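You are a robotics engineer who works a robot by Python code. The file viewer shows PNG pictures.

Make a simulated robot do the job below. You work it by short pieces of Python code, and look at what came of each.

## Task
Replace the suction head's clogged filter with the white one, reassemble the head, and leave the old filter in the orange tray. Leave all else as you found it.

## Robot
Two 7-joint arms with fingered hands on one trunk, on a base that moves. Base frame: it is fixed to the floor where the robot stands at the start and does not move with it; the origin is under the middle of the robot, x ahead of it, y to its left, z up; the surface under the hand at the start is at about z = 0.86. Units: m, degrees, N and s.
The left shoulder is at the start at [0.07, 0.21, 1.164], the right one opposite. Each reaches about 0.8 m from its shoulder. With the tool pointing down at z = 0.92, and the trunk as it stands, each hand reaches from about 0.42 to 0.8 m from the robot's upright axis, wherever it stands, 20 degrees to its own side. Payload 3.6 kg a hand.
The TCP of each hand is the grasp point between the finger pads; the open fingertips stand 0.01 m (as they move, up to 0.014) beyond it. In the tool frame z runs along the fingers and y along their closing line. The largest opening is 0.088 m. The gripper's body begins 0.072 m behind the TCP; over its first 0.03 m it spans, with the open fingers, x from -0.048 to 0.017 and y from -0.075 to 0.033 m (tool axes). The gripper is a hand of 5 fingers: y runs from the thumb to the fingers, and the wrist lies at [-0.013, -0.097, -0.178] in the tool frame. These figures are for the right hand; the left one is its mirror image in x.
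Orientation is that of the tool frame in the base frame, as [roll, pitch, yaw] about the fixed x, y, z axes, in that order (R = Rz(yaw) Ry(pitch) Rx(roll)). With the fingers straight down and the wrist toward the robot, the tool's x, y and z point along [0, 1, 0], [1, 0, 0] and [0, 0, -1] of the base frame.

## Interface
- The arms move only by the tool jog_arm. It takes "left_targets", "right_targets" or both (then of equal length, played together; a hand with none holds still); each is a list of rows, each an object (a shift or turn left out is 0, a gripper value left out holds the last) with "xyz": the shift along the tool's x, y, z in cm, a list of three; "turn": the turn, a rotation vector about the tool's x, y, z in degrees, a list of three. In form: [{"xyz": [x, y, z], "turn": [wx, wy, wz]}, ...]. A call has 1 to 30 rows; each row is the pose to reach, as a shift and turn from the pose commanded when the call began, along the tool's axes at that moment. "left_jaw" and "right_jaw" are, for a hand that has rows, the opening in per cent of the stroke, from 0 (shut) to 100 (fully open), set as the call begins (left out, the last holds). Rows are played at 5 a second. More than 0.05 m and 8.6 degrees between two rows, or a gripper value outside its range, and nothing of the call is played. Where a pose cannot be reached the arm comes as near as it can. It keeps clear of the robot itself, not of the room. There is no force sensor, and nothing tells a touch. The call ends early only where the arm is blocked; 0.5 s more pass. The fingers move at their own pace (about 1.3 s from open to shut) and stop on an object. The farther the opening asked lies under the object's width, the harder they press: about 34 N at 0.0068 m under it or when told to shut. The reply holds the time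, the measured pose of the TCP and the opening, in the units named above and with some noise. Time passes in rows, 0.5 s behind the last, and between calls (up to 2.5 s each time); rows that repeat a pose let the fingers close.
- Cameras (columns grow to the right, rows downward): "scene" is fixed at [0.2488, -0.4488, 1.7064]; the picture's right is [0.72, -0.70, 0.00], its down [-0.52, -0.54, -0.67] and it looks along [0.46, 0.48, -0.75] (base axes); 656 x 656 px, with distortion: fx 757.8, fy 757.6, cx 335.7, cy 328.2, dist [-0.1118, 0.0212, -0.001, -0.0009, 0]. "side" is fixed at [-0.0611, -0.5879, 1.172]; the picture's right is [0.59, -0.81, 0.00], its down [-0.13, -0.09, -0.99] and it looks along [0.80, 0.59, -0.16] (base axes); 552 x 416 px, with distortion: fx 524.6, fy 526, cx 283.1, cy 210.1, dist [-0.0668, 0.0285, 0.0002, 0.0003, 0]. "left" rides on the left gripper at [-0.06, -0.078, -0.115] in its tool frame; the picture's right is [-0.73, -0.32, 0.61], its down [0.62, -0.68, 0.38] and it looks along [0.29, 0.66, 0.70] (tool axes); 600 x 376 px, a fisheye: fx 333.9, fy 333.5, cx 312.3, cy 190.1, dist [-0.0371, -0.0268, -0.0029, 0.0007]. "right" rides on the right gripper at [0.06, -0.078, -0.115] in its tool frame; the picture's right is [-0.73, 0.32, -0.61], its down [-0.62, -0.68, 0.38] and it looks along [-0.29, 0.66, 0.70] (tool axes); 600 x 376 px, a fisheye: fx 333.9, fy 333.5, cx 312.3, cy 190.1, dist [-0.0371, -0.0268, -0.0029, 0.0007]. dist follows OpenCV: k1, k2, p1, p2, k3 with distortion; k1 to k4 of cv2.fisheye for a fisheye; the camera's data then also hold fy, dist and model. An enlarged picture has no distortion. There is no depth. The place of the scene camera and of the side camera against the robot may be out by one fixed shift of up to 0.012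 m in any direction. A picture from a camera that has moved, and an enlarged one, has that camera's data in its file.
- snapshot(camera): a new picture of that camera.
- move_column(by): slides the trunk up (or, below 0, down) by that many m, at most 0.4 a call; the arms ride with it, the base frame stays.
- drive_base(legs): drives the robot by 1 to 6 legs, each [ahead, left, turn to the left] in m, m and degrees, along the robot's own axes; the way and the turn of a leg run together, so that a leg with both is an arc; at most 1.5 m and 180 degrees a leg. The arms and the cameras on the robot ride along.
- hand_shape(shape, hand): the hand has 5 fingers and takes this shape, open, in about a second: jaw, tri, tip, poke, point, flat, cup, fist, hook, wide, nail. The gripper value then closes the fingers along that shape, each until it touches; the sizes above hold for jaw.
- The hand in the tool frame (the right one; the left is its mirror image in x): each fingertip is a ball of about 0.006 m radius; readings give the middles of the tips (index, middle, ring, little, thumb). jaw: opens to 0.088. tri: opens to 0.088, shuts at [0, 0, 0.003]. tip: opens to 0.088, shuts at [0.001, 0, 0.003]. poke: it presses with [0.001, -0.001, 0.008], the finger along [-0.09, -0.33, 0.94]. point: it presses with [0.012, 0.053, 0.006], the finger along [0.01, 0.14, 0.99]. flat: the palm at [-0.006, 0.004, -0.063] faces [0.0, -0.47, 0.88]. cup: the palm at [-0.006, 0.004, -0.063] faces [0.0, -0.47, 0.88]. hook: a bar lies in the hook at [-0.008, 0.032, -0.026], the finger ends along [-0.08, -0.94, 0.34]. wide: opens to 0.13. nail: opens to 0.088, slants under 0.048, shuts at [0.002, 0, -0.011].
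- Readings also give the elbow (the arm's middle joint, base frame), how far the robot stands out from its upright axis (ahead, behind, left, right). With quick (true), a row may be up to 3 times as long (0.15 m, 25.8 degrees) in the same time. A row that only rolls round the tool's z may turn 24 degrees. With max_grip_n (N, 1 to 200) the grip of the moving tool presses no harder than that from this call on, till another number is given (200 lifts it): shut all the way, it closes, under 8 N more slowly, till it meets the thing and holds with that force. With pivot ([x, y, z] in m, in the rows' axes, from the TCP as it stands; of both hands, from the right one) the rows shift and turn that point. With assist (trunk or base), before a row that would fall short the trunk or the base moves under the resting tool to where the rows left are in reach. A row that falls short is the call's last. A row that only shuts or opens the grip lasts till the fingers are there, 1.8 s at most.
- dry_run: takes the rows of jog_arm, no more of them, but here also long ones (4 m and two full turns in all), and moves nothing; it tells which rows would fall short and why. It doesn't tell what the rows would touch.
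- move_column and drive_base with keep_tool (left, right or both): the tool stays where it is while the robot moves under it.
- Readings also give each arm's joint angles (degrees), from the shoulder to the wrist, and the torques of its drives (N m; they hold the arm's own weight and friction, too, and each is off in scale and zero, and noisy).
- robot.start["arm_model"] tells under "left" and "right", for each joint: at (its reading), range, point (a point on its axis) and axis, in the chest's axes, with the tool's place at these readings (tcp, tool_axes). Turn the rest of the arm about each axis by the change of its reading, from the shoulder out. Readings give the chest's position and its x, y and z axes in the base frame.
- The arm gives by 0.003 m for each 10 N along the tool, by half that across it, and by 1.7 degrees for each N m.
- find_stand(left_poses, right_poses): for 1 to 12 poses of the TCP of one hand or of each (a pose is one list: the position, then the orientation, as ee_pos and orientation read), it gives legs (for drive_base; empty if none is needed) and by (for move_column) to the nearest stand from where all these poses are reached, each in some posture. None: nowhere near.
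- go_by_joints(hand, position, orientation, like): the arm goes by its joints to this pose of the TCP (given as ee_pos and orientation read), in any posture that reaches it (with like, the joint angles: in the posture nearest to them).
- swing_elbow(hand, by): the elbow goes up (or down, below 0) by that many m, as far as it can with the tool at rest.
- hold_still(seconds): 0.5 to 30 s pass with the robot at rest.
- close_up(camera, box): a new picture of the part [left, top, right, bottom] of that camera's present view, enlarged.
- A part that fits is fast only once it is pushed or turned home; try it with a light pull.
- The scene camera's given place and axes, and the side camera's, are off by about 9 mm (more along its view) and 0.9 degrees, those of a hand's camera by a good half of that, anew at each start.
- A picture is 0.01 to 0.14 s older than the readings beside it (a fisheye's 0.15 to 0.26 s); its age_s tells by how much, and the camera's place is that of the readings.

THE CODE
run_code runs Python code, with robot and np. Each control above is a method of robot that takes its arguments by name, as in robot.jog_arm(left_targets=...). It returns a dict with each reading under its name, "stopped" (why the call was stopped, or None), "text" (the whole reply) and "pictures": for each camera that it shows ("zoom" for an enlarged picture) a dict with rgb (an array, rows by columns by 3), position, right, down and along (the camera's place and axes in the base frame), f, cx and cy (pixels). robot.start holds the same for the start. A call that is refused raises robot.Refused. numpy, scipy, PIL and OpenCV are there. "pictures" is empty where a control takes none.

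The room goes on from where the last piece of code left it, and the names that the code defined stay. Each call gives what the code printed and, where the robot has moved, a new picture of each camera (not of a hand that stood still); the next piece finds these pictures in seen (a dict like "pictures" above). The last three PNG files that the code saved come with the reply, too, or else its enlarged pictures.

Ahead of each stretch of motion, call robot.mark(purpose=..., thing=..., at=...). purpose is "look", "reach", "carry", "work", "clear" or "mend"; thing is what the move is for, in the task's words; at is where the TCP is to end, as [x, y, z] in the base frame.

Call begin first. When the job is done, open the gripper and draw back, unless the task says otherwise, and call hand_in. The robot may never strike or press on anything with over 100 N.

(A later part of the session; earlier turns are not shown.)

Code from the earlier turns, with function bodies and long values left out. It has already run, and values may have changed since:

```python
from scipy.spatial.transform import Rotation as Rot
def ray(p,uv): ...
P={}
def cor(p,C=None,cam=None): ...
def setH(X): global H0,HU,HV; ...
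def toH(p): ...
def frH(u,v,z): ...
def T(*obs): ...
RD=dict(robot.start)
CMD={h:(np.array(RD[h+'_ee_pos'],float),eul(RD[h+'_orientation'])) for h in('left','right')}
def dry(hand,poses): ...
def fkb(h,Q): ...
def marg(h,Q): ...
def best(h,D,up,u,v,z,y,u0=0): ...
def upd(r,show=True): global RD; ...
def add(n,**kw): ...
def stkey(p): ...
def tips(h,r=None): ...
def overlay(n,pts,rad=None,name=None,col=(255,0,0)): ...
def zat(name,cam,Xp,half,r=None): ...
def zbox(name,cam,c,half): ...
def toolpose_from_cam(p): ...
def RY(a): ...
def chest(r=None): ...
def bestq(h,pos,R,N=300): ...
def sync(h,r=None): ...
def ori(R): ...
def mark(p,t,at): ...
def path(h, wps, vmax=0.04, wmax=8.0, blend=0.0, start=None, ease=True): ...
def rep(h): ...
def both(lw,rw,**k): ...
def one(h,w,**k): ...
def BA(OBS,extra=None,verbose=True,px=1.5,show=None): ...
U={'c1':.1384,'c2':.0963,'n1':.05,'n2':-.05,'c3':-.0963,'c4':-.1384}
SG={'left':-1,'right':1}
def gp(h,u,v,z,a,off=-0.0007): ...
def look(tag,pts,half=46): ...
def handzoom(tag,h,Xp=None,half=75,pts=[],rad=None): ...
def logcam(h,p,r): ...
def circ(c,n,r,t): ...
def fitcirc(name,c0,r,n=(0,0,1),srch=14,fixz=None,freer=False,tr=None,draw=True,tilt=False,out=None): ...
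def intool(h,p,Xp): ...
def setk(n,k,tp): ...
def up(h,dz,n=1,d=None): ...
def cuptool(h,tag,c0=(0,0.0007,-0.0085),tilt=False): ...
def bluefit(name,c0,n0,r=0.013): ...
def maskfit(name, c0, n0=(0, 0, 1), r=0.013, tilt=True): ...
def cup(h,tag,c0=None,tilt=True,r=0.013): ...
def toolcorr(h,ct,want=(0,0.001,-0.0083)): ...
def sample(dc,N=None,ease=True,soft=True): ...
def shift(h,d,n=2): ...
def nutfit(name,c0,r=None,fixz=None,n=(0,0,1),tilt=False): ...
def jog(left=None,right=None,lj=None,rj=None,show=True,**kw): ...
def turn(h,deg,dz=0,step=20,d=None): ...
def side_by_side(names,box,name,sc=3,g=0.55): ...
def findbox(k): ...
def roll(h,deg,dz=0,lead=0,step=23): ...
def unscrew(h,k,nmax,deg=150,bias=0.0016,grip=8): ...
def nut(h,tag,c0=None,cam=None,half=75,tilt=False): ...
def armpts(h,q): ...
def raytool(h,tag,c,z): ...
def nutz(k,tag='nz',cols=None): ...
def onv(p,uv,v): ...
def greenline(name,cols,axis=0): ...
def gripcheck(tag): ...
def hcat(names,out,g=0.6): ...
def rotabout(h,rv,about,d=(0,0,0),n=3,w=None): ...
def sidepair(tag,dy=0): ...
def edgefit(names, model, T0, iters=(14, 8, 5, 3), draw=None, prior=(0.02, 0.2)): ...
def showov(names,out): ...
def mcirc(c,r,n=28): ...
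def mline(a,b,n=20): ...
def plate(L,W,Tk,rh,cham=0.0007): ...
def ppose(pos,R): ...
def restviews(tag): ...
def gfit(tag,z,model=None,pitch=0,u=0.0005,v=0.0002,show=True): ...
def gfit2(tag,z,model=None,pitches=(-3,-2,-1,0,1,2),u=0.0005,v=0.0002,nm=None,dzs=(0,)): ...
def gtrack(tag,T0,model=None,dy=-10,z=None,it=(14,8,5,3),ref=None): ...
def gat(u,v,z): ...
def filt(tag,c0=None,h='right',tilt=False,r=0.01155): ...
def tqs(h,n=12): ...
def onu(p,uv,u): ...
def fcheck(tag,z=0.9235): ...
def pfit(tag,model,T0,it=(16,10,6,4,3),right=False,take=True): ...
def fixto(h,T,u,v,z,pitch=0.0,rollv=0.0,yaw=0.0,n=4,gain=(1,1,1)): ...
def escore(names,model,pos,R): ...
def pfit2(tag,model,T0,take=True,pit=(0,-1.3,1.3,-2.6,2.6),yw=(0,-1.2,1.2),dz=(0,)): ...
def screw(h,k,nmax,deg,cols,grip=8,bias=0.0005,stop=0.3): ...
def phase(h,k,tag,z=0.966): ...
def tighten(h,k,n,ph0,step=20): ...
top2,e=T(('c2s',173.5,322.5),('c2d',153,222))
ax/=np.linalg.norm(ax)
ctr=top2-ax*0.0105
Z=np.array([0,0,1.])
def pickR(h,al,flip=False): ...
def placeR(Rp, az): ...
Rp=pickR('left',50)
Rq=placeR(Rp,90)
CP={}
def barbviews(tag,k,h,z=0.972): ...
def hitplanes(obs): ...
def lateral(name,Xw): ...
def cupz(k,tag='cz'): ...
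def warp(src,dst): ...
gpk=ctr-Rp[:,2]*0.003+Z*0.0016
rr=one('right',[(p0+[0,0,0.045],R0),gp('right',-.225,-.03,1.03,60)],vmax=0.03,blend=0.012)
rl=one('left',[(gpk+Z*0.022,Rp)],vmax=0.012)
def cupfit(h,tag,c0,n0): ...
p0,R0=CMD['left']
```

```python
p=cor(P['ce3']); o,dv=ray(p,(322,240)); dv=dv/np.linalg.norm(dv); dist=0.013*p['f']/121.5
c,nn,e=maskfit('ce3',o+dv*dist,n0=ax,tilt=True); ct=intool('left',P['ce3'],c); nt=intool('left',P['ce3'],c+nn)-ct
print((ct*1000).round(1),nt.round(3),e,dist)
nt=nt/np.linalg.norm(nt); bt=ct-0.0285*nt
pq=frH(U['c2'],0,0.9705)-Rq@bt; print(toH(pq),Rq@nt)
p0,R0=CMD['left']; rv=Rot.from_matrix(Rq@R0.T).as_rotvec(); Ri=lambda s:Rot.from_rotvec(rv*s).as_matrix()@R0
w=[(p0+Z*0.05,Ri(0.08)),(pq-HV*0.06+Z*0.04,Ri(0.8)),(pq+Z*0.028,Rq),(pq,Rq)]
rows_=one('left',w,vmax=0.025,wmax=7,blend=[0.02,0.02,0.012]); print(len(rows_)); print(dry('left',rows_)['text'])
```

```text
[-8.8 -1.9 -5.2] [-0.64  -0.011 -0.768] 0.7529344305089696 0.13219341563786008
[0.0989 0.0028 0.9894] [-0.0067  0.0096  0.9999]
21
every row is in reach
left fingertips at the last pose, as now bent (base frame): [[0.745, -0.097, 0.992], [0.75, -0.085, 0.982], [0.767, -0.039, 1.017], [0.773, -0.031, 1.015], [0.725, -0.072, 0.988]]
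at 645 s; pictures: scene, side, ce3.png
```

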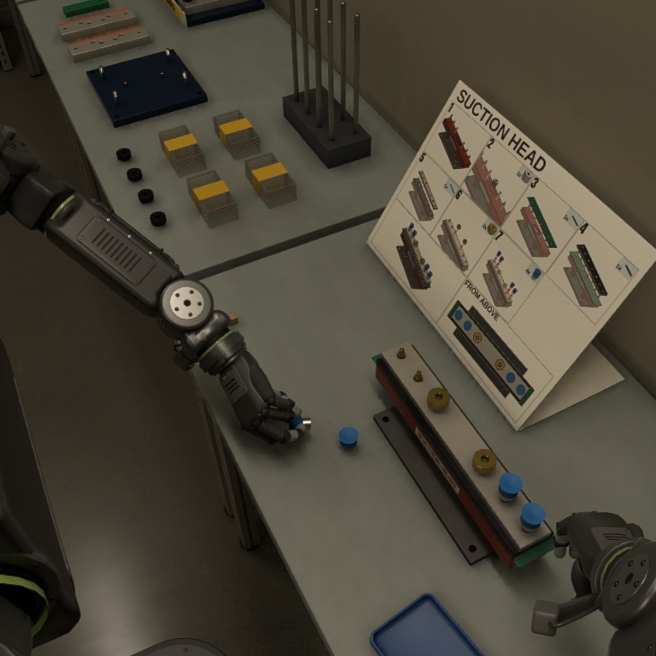

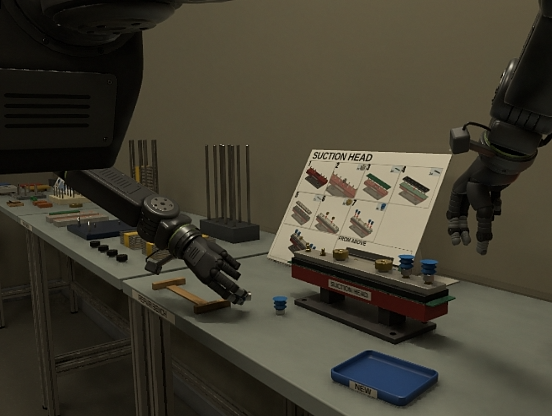

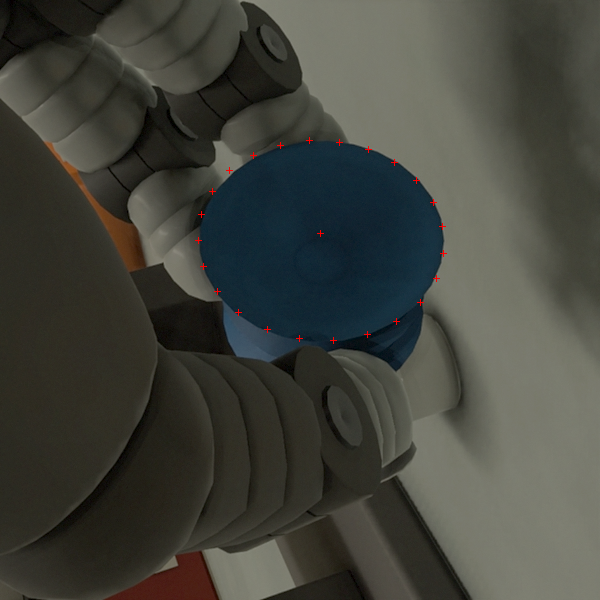

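```python
mark('mend','fallen blue cup',pq+[0,0,-0.017])
jog(left=rows_)
c,nn,ct=cup('left','ce4',CMD['left'][0]+Rq@ct)
barbviews('ce4','c2','left',z=0.976)
bot=c-nn*0.0285; print('cup bottom',(toH(bot)*1000).round(1))
```

```text
left H [ 99.8   1.  989.4] err [ 0.9 -1.8  0. ] rot [ 0.1 -0.2 -0. ] w 0.0164 q [82.1, 47.2, -111.1, 86.0, 140.4, -20.6, -12.0] tq [11.79, 0.07, 6.05, -1.02, 0.13, 0.19, 0.04]
left top H [ 97.3  -1.5 998.5] tool [-8.  -1.5 -5.1] tilt u,v [8.6 2.7] res 0.16
cup bottom [ 93.   -2.9 970.4]
at 650 s; pictures: scene, left, side, ce4.png, cmp.png
```

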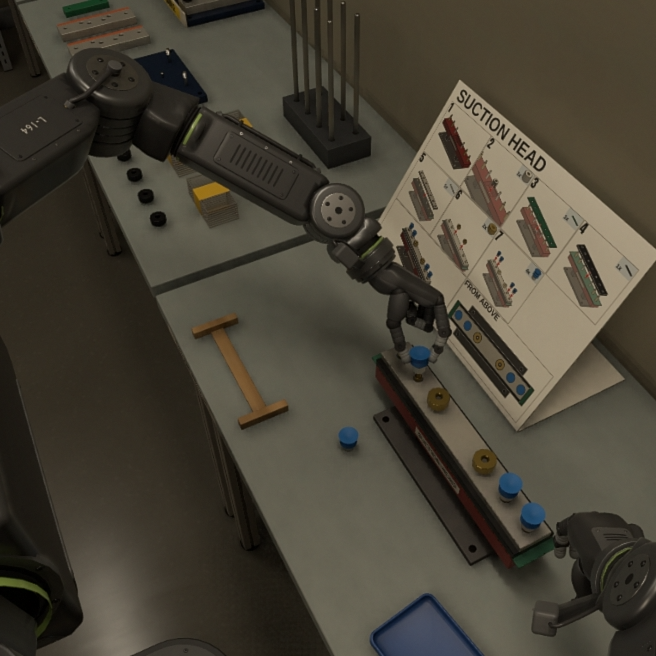

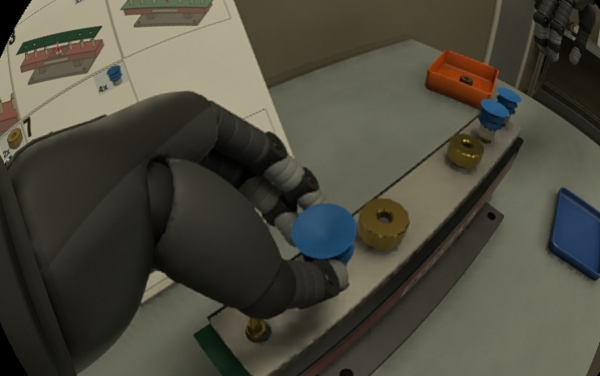

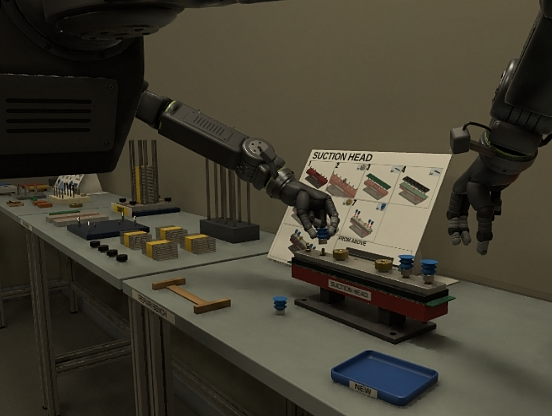

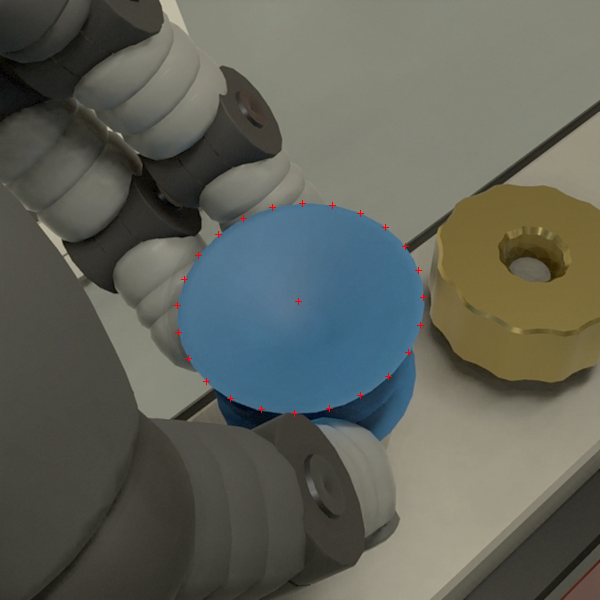

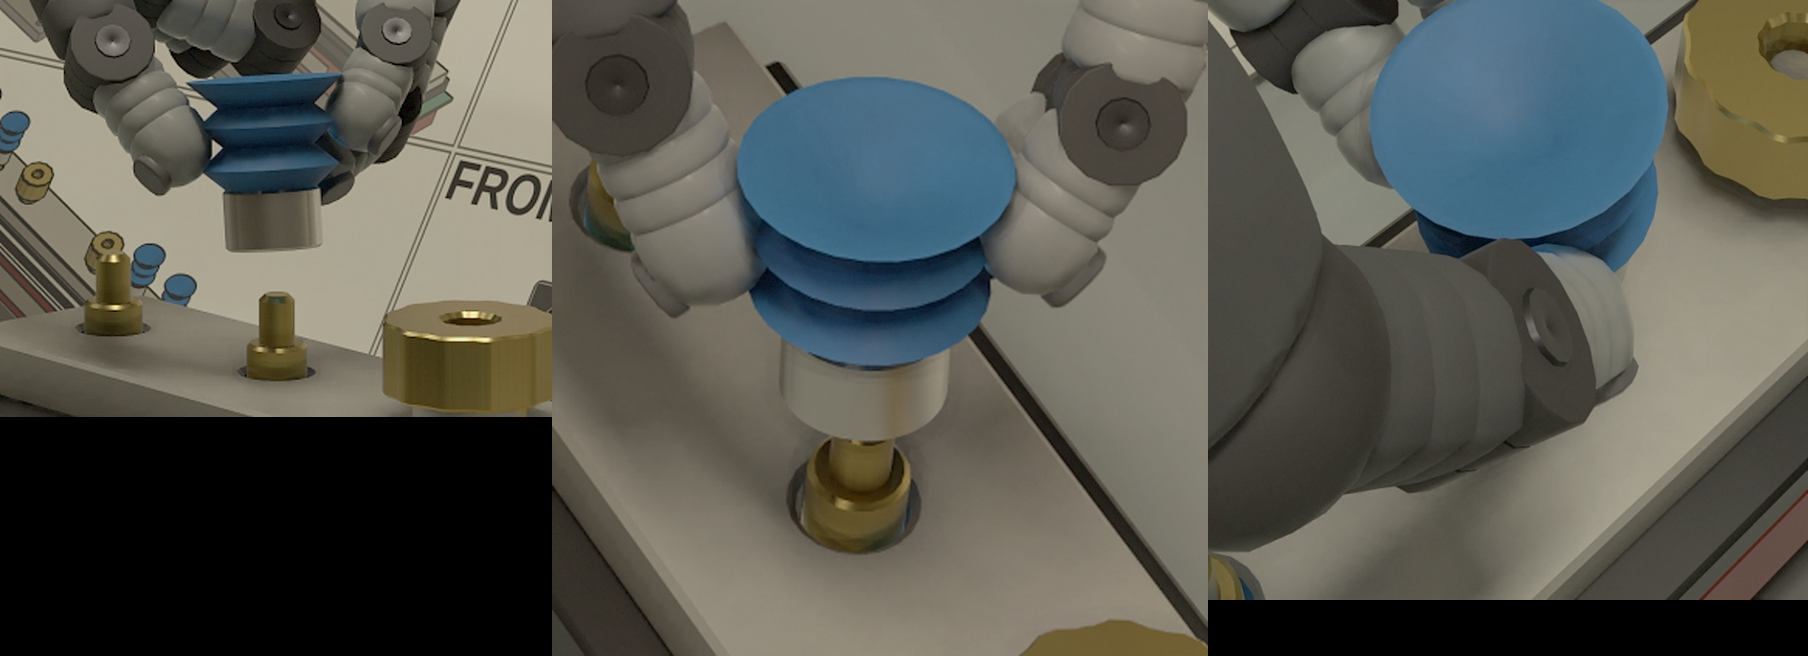

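```python
print(CMD['left'])
X1,e1=T(('ce4d',266,80),('ce4s',325,170)); print(toH(X1)*1000,e1)
X2,e2=T(('ce4d',274,246),('ce4s',312,385)); print(toH(X2)*1000,e2)
hcat(['ce4d','ce4s'],'cmp')
```

```text
(array([ 0.7398, -0.0823,  0.9894]), array([[ 0.4747,  0.7848, -0.3984],
       [ 0.6012, -0.6197, -0.5045],
       [-0.6428,  0.    , -0.766 ]]))
[ 98.0816  -0.7377 997.3786] [0.000196443503028167, 0.00019644350302821238]
[ 94.1168  -2.2146 970.3273] [1.3108385071818694e-05, 1.3108385071848013e-05]
at 650 s; pictures: cmp.png
```

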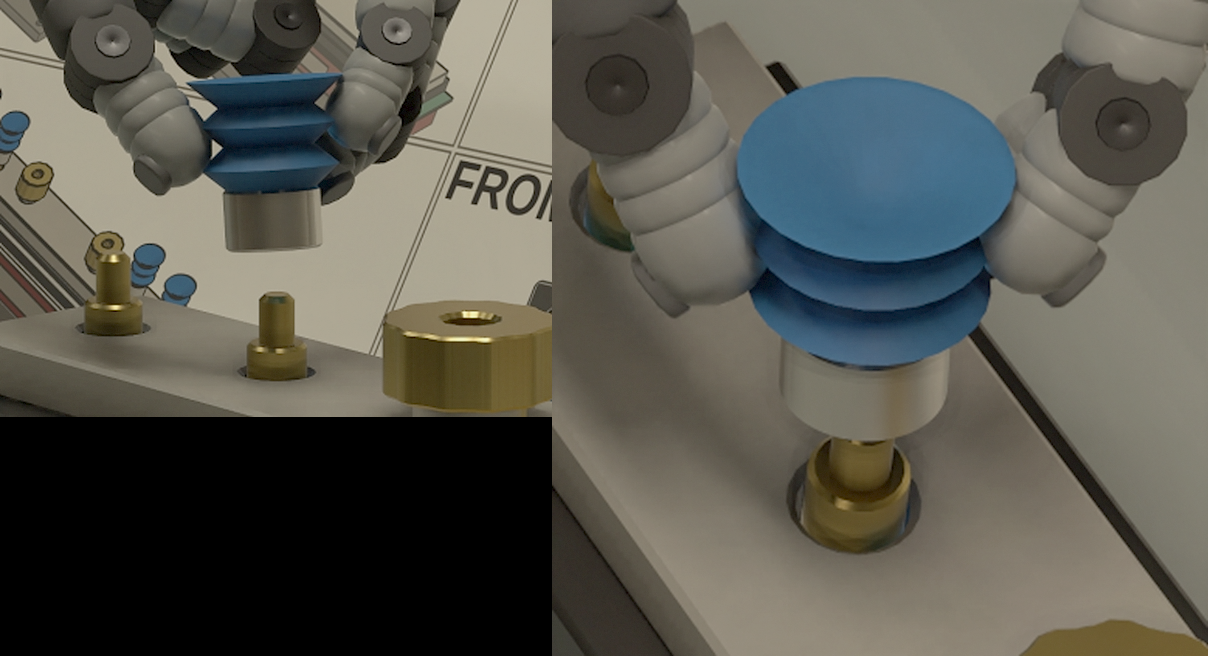

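```python
Xb,e=T(('ce4d',276,372),('ce4s',302,503)); print('hole',toH(Xb)*1000,e)
Xb2,e=T(('ce4d',276,343),('ce4s',306,470)); print('stem top',toH(Xb2)*1000,e)
nn=HU*np.sin(np.radians(8.5))+HV*np.sin(np.radians(2.9)); nn=nn+Z*np.sqrt(1-nn@nn)
ax=np.cross(nn,Z); ang=np.degrees(np.arcsin(np.linalg.norm(ax))); rv=ax/np.linalg.norm(ax)*ang
hb=toH(Xb); hx=toH(X2)
d=HU*(hb[0]-hx[0])+HV*(hb[1]-hx[1])+Z*(-0.005)
print(rv,d*1000)
ps=rotabout('left',rv,X2,d,n=4)
r=dry('left',ps); print(r['text'])
```

```text
hole [ 96.0465  -0.0695 948.4002] [1.4845353171512058e-06, 1.4845353172239801e-06]
stem top [ 96.2791   0.0969 953.2529] [2.7449435008010686e-05, 2.744943500790692e-05]
[ 7.3638 -5.1536  0.    ] [ 2.596   1.2595 -5.    ]
every row is in reach
left fingertips at the last pose, as now bent (base frame): [[0.746, -0.098, 0.986], [0.752, -0.086, 0.978], [0.766, -0.044, 1.021], [0.771, -0.035, 1.02], [0.726, -0.073, 0.983]]
at 650 s; pictures: scene, side
```

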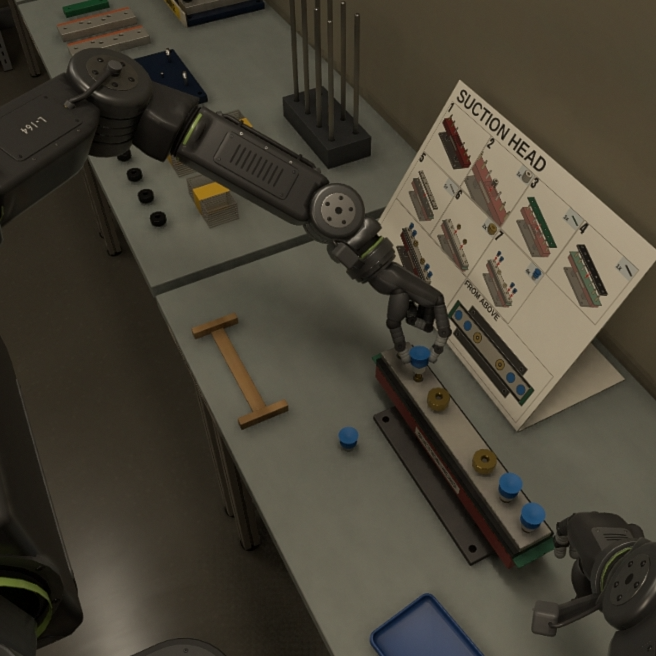

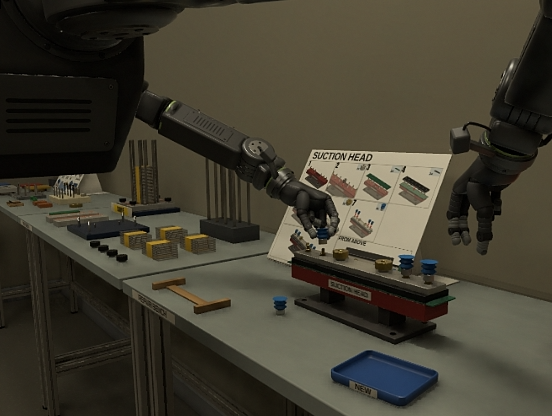

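```python
mark('carry','suction cup',ps[-1][0])
jog(left=ps)
barbviews('cf1','c2','left',0.975)
c,n_,ct=cup('left','cf1c',frH(.0963,0,.993))
hcat(['cf1d','cf1s'],'cmp')
```

```text
left H [ 98.5   2.2 985.3] err [ 0.5 -1.8  0.2] rot [-0.2 -0.  -0. ] w 0.0164 q [93.6, 42.4, -126.4, 89.6, 132.3, -12.8, -0.5] tq [13.0, -0.81, 5.4, -1.25, -0.11, 0.51, 0.1]
left top H [ 93.9   0.5 993.6] tool [-8.  -1.4 -5. ] tilt u,v [0.9 0.3] res 0.15
at 651 s; pictures: scene, left, side, cf1c.png, cmp.png
```

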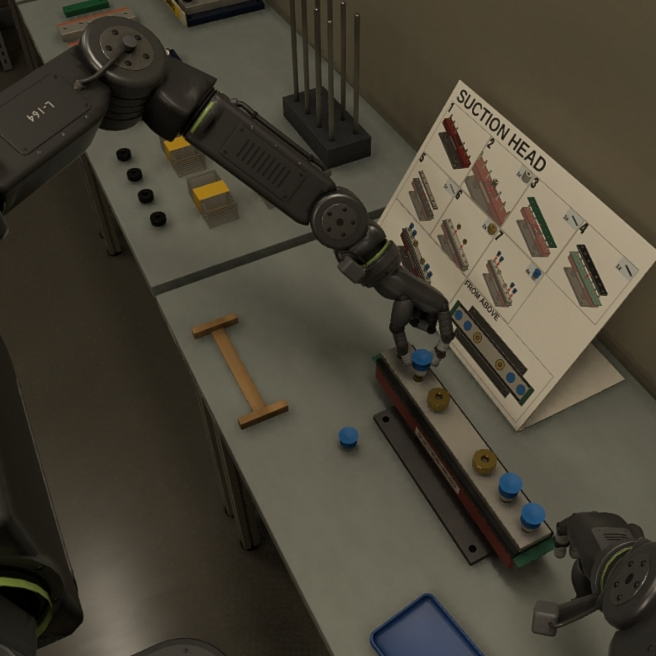

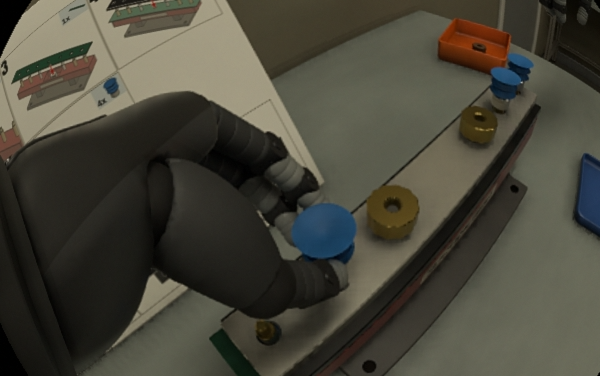

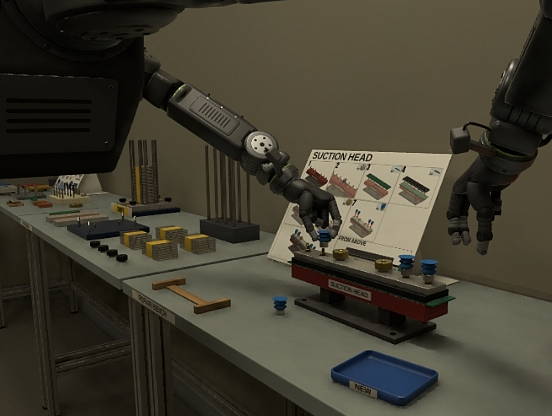

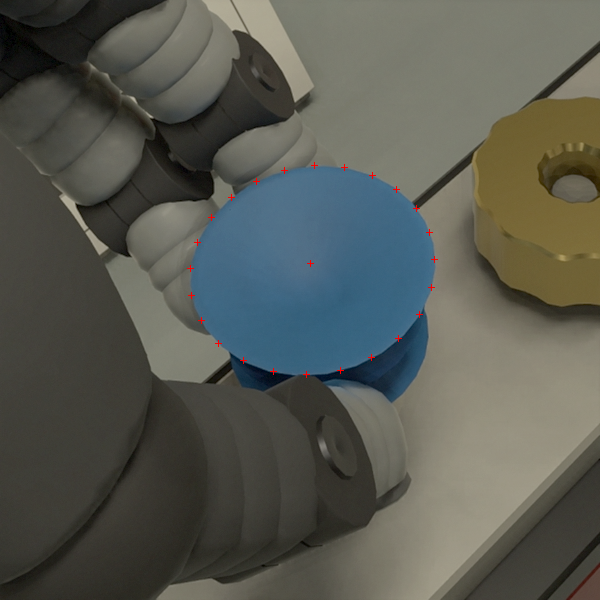

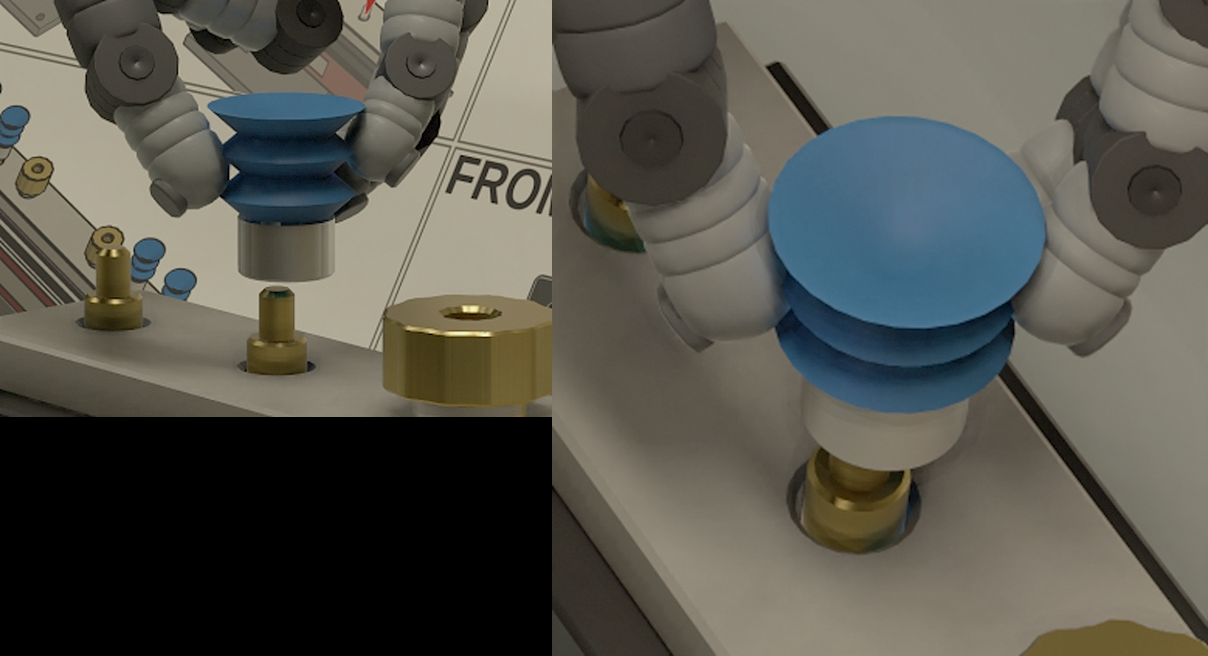

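```python
X1,e1=T(('cf1d',287,106),('cf1s',355,222)); print(toH(X1)*1000,e1)
X2,e2=T(('cf1d',286.5,273),('cf1s',333,417)); print(toH(X2)*1000,e2)
Xb,e=T(('cf1d',276.5,366),('cf1s',302,503)); print('hole',toH(Xb)*1000,e)
t=np.linspace(0,6.28,30)
pts=list(circ(X1,Z,.013,t))+list(circ(X2,Z,.008,t))
overlay('cf1d',pts,name='o1'); overlay('cf1s',pts,name='o2')
```

```text
[ 94.7614   0.9686 992.3667] [0.00015404571628942586, 0.00015404571628921103]
[ 93.6159   0.2428 964.5754] [0.000134542047250967, 0.00013454204725103075]
hole [ 95.9615  -0.0909 948.4967] [3.302381416952298e-05, 3.302381416941782e-05]
at 651 s; pictures: o1.png, o2.png
```

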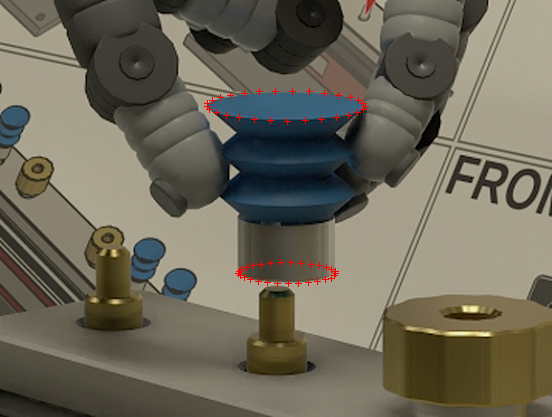

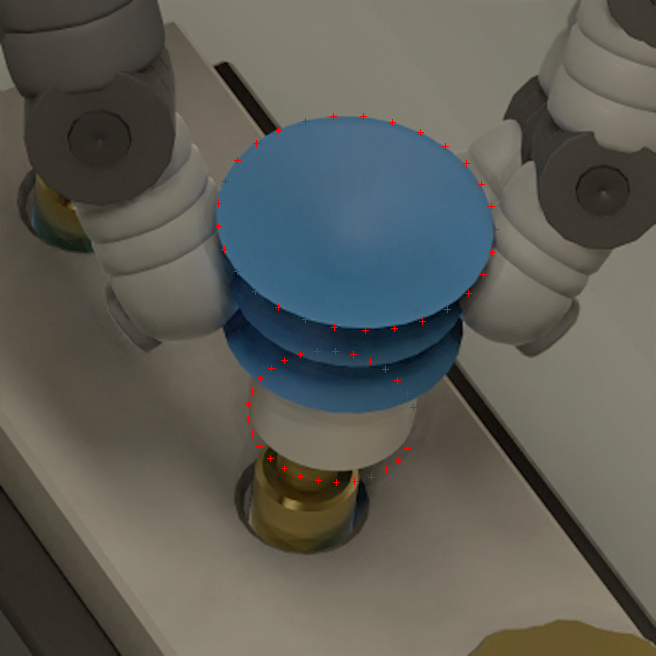

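```python
X2,e2=T(('cf1d',286.5,273),('cf1s',333,406)); print(toH(X2)*1000,e2)
p,R=CMD['left']; dl=HU*0.0016-HV*0.0010
ps=[(p+dl+Z*dz,R) for dz in(-0.0005,-0.0015,-0.004,-0.007,-0.0095,-0.011)]
mark('carry','suction cup',ps[-1][0])
jog(left=ps)
barbviews('cf2','c2','left',0.972)
c,n_,ct=cup('left','cf2c',frH(.0963,0,.983))
hcat(['cf2d','cf2s'],'cmp')
```

```text
[ 94.8849   1.1981 964.2336] [2.7077485603827114e-06, 2.7077485603321537e-06]
left H [ 99.2   3.8 975.6] err [-0.4  0.8  1.5] rot [-0.2 -0.   0.1] w 0.0164 q [91.7, 42.5, -125.4, 88.9, 131.9, -12.4, -1.3] tq [11.42, -0.46, 5.11, -1.32, -0.11, 0.22, 0.04]
left top H [ 95.5  -0.6 983.2] tool [-8.1 -1.5 -5. ] tilt u,v [0.4 0. ] res 0.18
at 652 s; pictures: scene, left, side, cf2c.png, cmp.png
```

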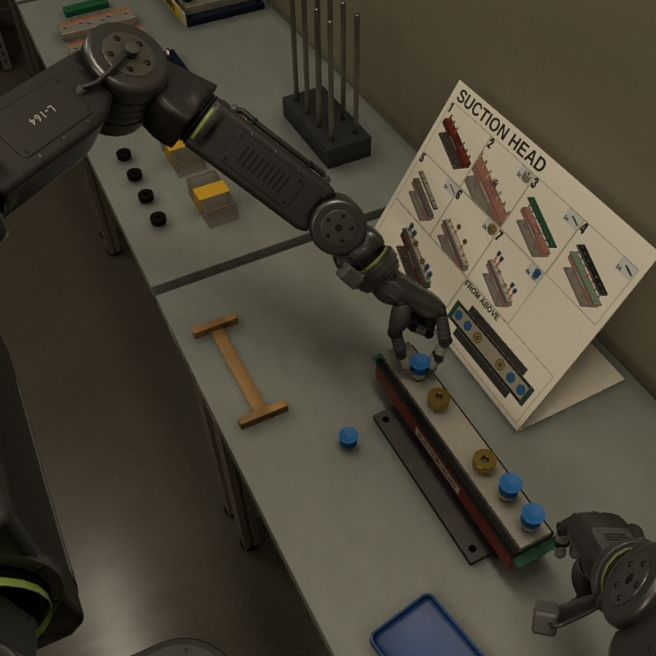

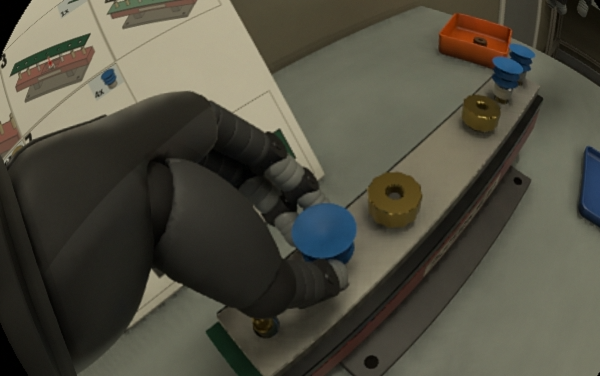

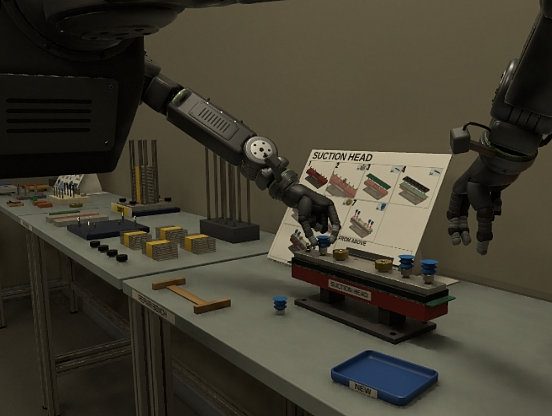

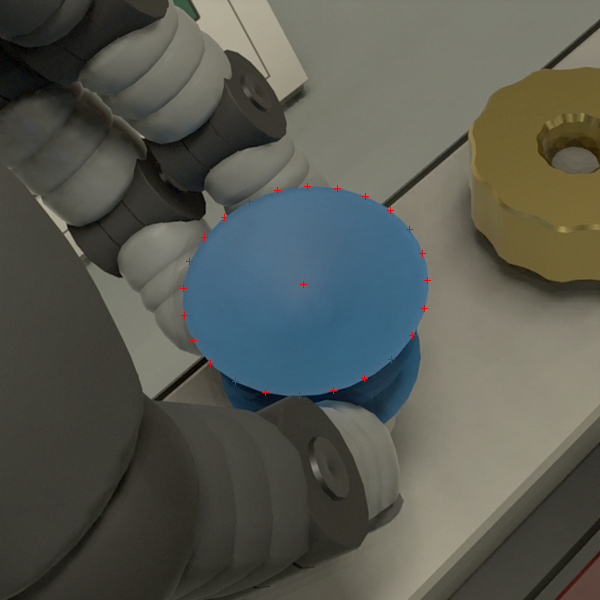

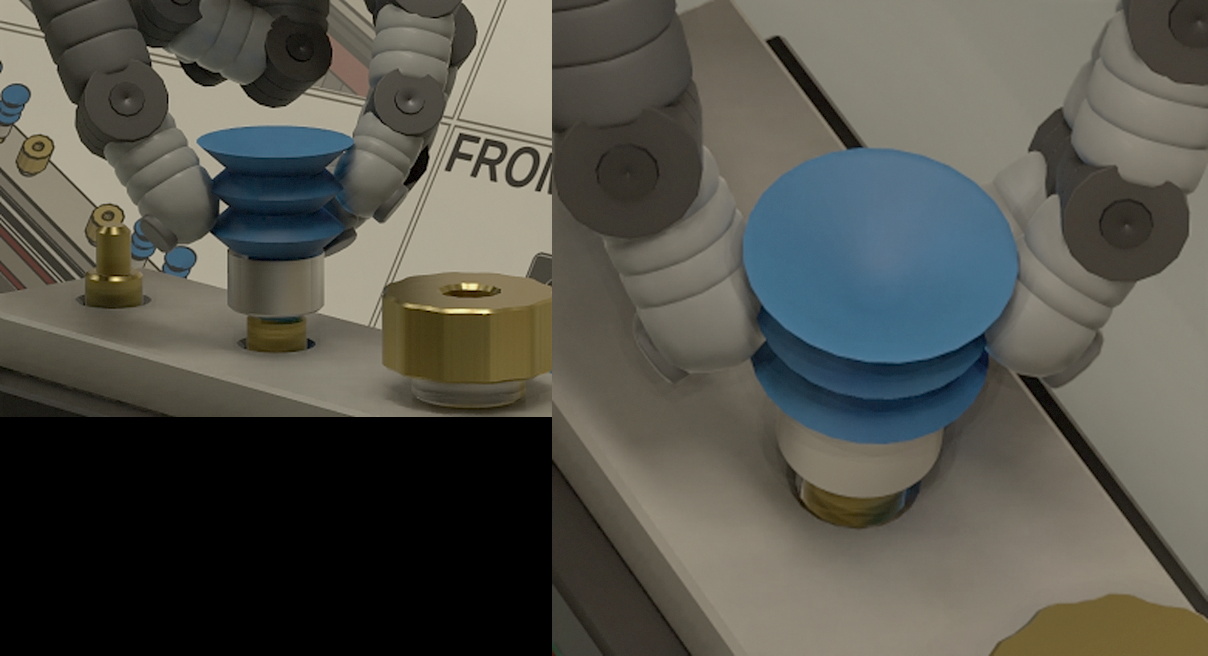

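```python
p0,R=CMD['left']
ps=[(p0+Z*dz,R) for dz in(-0.0015,-0.003,-0.004)]
mark('work','suction cup',ps[-1][0])
jog(left=ps)
c,n_,ct=cup('left','cf3c',frH(.0963,0,.982))
cupz('c2'); warp('d0a','cz'); hcat(['wp','cz'],'cmp')
```

```text
left H [100.2   2.5 972.3] err [ 0.6 -0.4  2.2] rot [-0.2  0.  -0.1] w 0.0172 q [91.0, 42.6, -124.9, 88.6, 131.8, -12.5, -1.8] tq [9.27, -0.06, 3.5, -1.18, -0.3, -0.18, -0.08]
left top H [ 95.6  -0.3 981.5] tool [-8.6 -1.1 -5.3] tilt u,v [ 0.2 -0.4] res 0.04
at 653 s; pictures: scene, side, cf3c.png, cz.png, cmp.png
```

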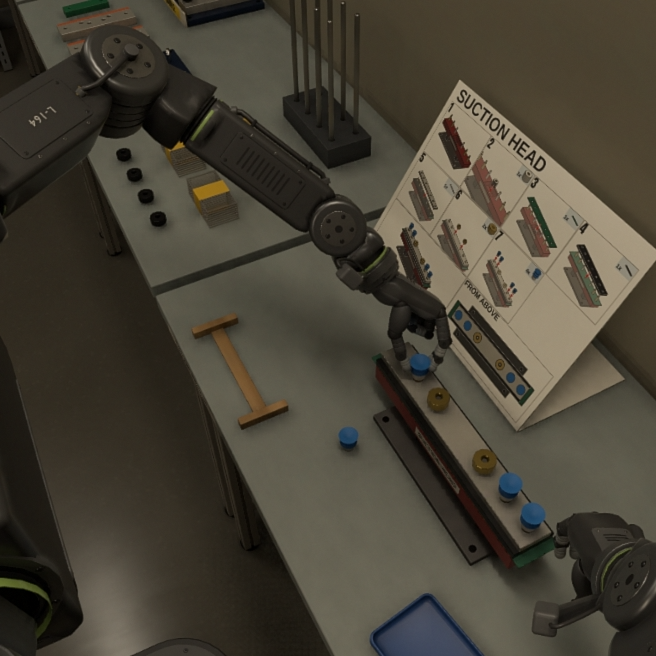

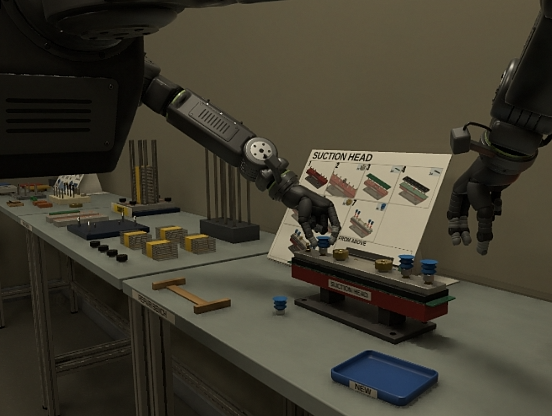

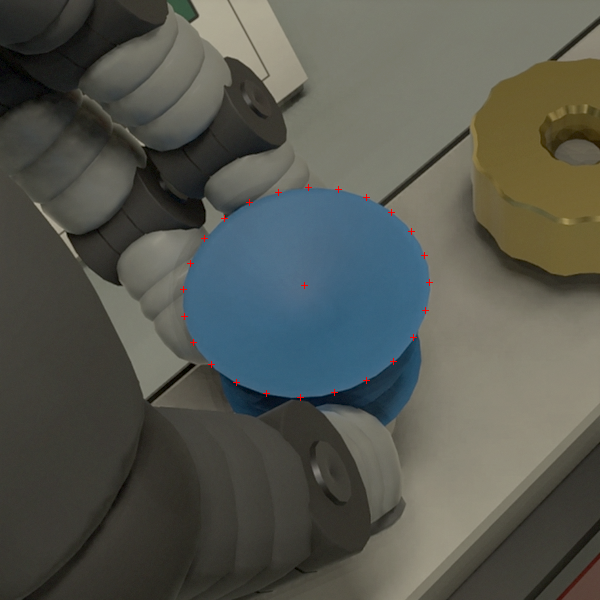

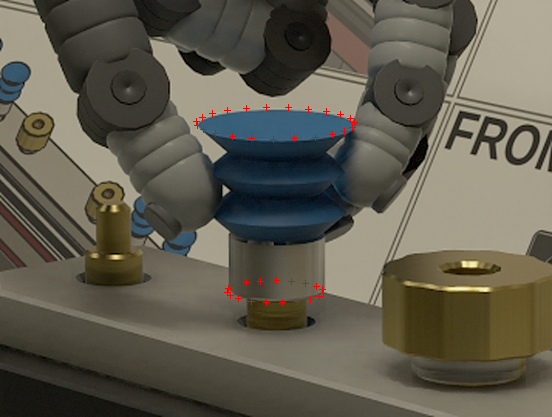

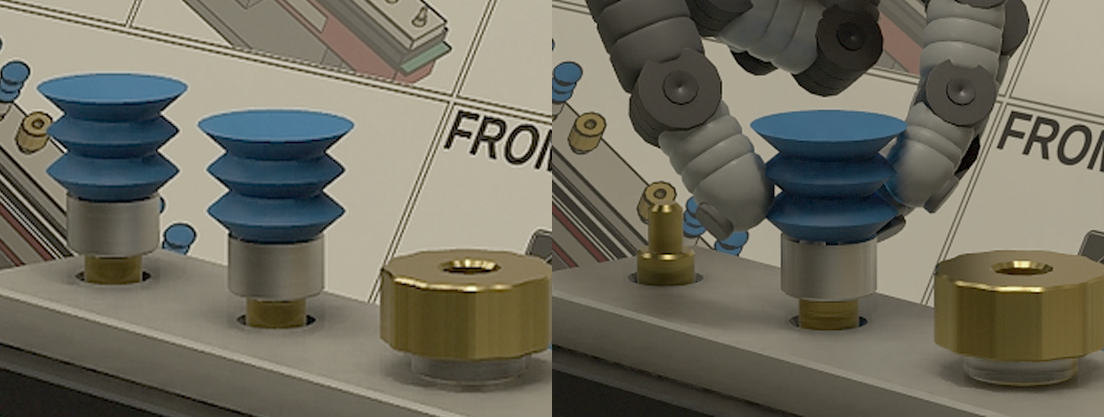

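```python
p1,R=CMD['left']
ps=[(p1+Z*dz,R) for dz in(0.002,0.004,0.0056)]
mark('work','suction cup',ps[-1][0])
jog(left=ps)
c,n_,ct=cup('left','cf4c',frH(.0963,0,.982))
cupz('c2'); warp('d0a','cz'); hcat(['wp','cz'],'cmp')
```

```text
left H [100.1   1.8 974.2] err [ 0.5 -1.1 -1.5] rot [-0.1 -0.2  0.1] w 0.0157 q [91.5, 42.7, -125.2, 89.0, 131.5, -12.6, -1.2] tq [14.21, 0.26, 5.8, -1.25, 0.02, 0.53, 0.14]
left top H [ 95.6  -0.3 982.2] tool [-8.6 -0.7 -4.5] tilt u,v [ 0.2 -0.2] res 0.18
at 654 s; pictures: scene, side, cf4c.png, cz.png, cmp.png
```

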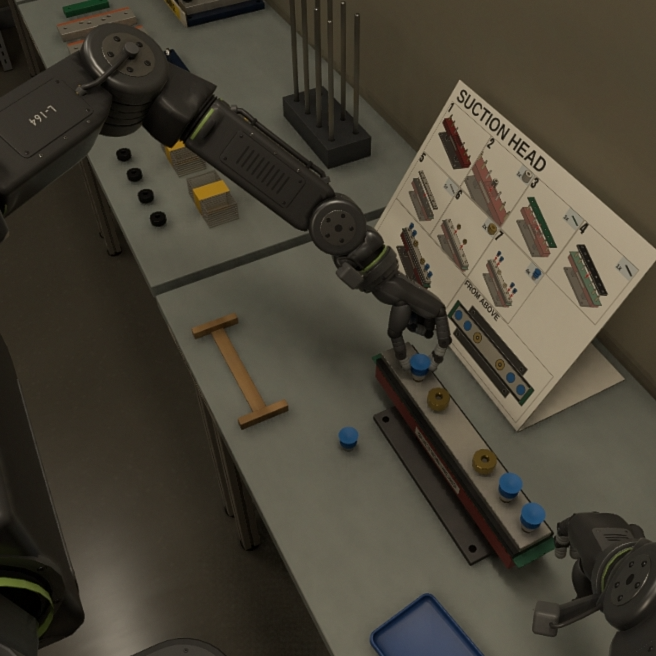

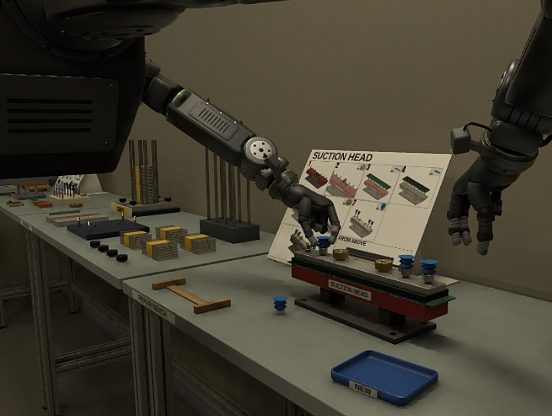

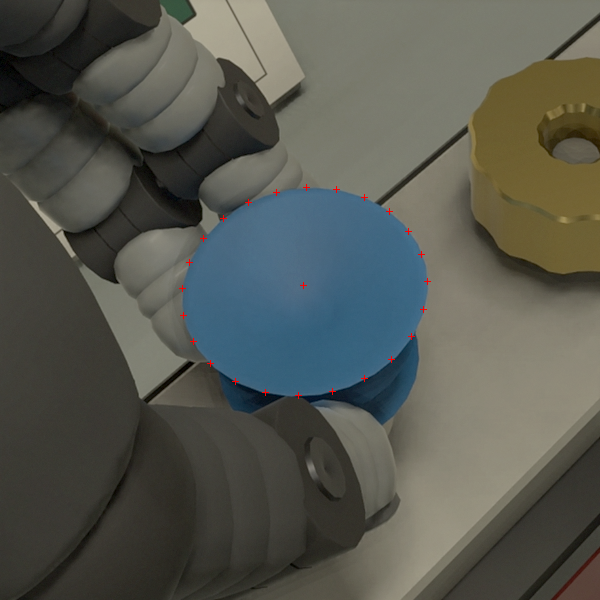

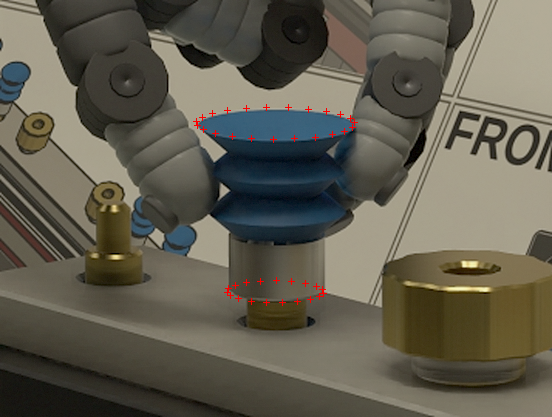

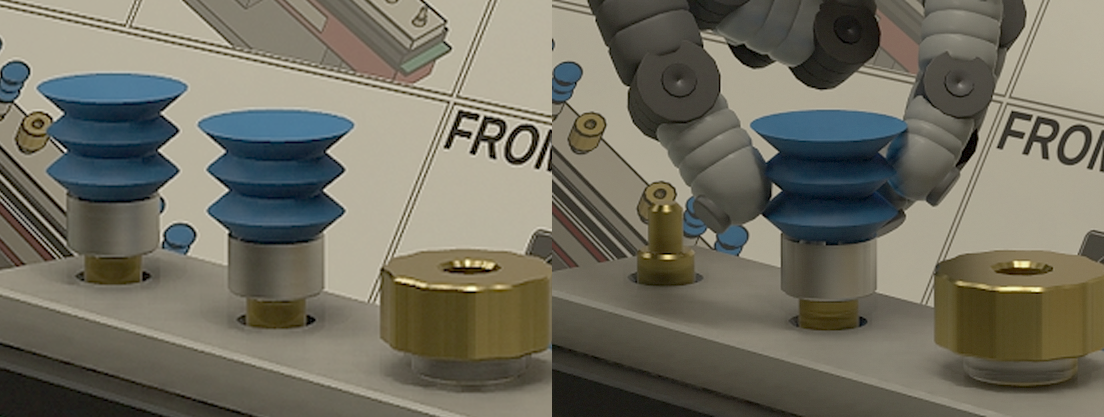

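```python
print(SG)
print({k:(toH(v)*1000).round(1) for k,v in CP.items()})
p,R=CMD['left']
CMDsave=CMD['left']
w=[(p+Z*0.04,R),gp('left',.0953,-.085,1.005,20),gp('left',.0953,-.0995,.96,20),gp('left',.0953,-.0995,.912,20)]
ps=one('left',w); print(len(ps))
for q in ps: print((toH(q[0])*1000).round(0), np.degrees(np.arccos(-q[1][2,2])).round(1))
print(dry('left',ps)['text'])
```

```text
{'left': -1, 'right': 1}
{'c3': array([ -44.9, -105.8,  888.1]), 'c4': array([ -90.3, -106.2,  888.1]), 'c1': array([ 95.3, -99.5, 888.1])}
10
[100.   3. 997.] 31.0
[  99.   -7. 1014.] 27.4
[  98.  -28. 1012.] 20.2
[  97.  -49. 1009.] 12.9
[  96.  -69. 1007.] 5.7
[ 96. -88. 998.] 0.0
[ 96. -99. 963.] 0.0
[  96. -100.  927.] 0.0
[  96. -100.  912.] 0.0
[  96. -100.  912.] 0.0
every row is in reach
left fingertips at the last pose, as now bent (base frame): [[0.646, -0.071, 0.909], [0.653, -0.057, 0.909], [0.649, -0.036, 0.967], [0.653, -0.029, 0.971], [0.626, -0.047, 0.91]]
at 654 s; pictures: scene, side
```

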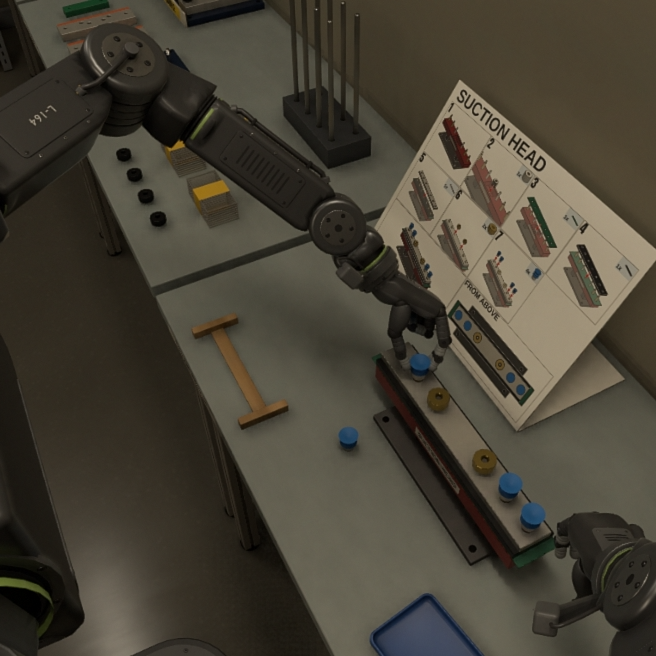

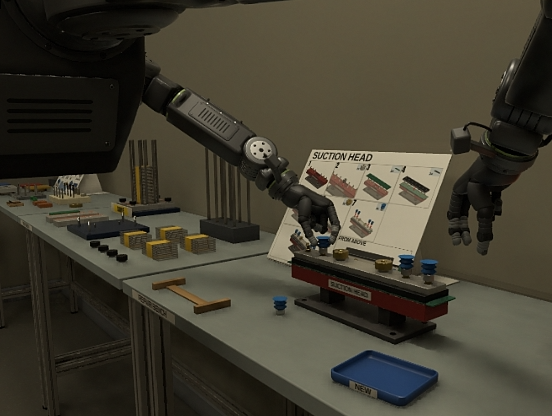

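```python
p,R=CMD['left']
mark('clear','suction cup',p-Z*0.0015)
jog(left=[(p-Z*0.0015,R)],lj=47)
p,R=CMD['left']
w=[(p+Z*0.042,R),gp('left',.0953,-.085,1.005,20),gp('left',.0953,-.0995,.96,20),gp('left',.0953,-.0995,.912,20)]
ps=one('left',w,blend=[0.012,0.025,0.0])
mark('reach','suction cup',ps[-1][0])
jog(left=ps)
c,n_,ct=cup('left','cg1',CP['c1'],tilt=False)
cupz('c2'); warp('d0a','cz'); hcat(['wp','cz'],'cmp')
```

```text
left H [100.    2.9 973.7] err [ 0.5 -0.1 -0.5] rot [-0.1 -0.2  0.1] w 0.0257 q [91.5, 42.6, -125.2, 88.8, 131.6, -12.6, -1.2] tq [12.18, -0.73, 5.6, -1.65, -0.04, 0.35, 0.03]
left H [  94.4 -101.2  911.7] err [-1.2 -1.1 -0.3] rot [-0.2 -0.1 -0. ] w 0.0416 q [47.1, 47.5, -81.1, 116.3, 21.9, -59.7, 60.5] tq [8.17, 1.96, 4.93, 1.63, -0.5, 0.35, 0.09]
left top H [ 94.2 -98.7 885.9] tool [ 0.5  0.5 24.5] tilt u,v [0. 0.] res 0.21
at 659 s; pictures: scene, left, side, cg1.png, cz.png, cmp.png
```

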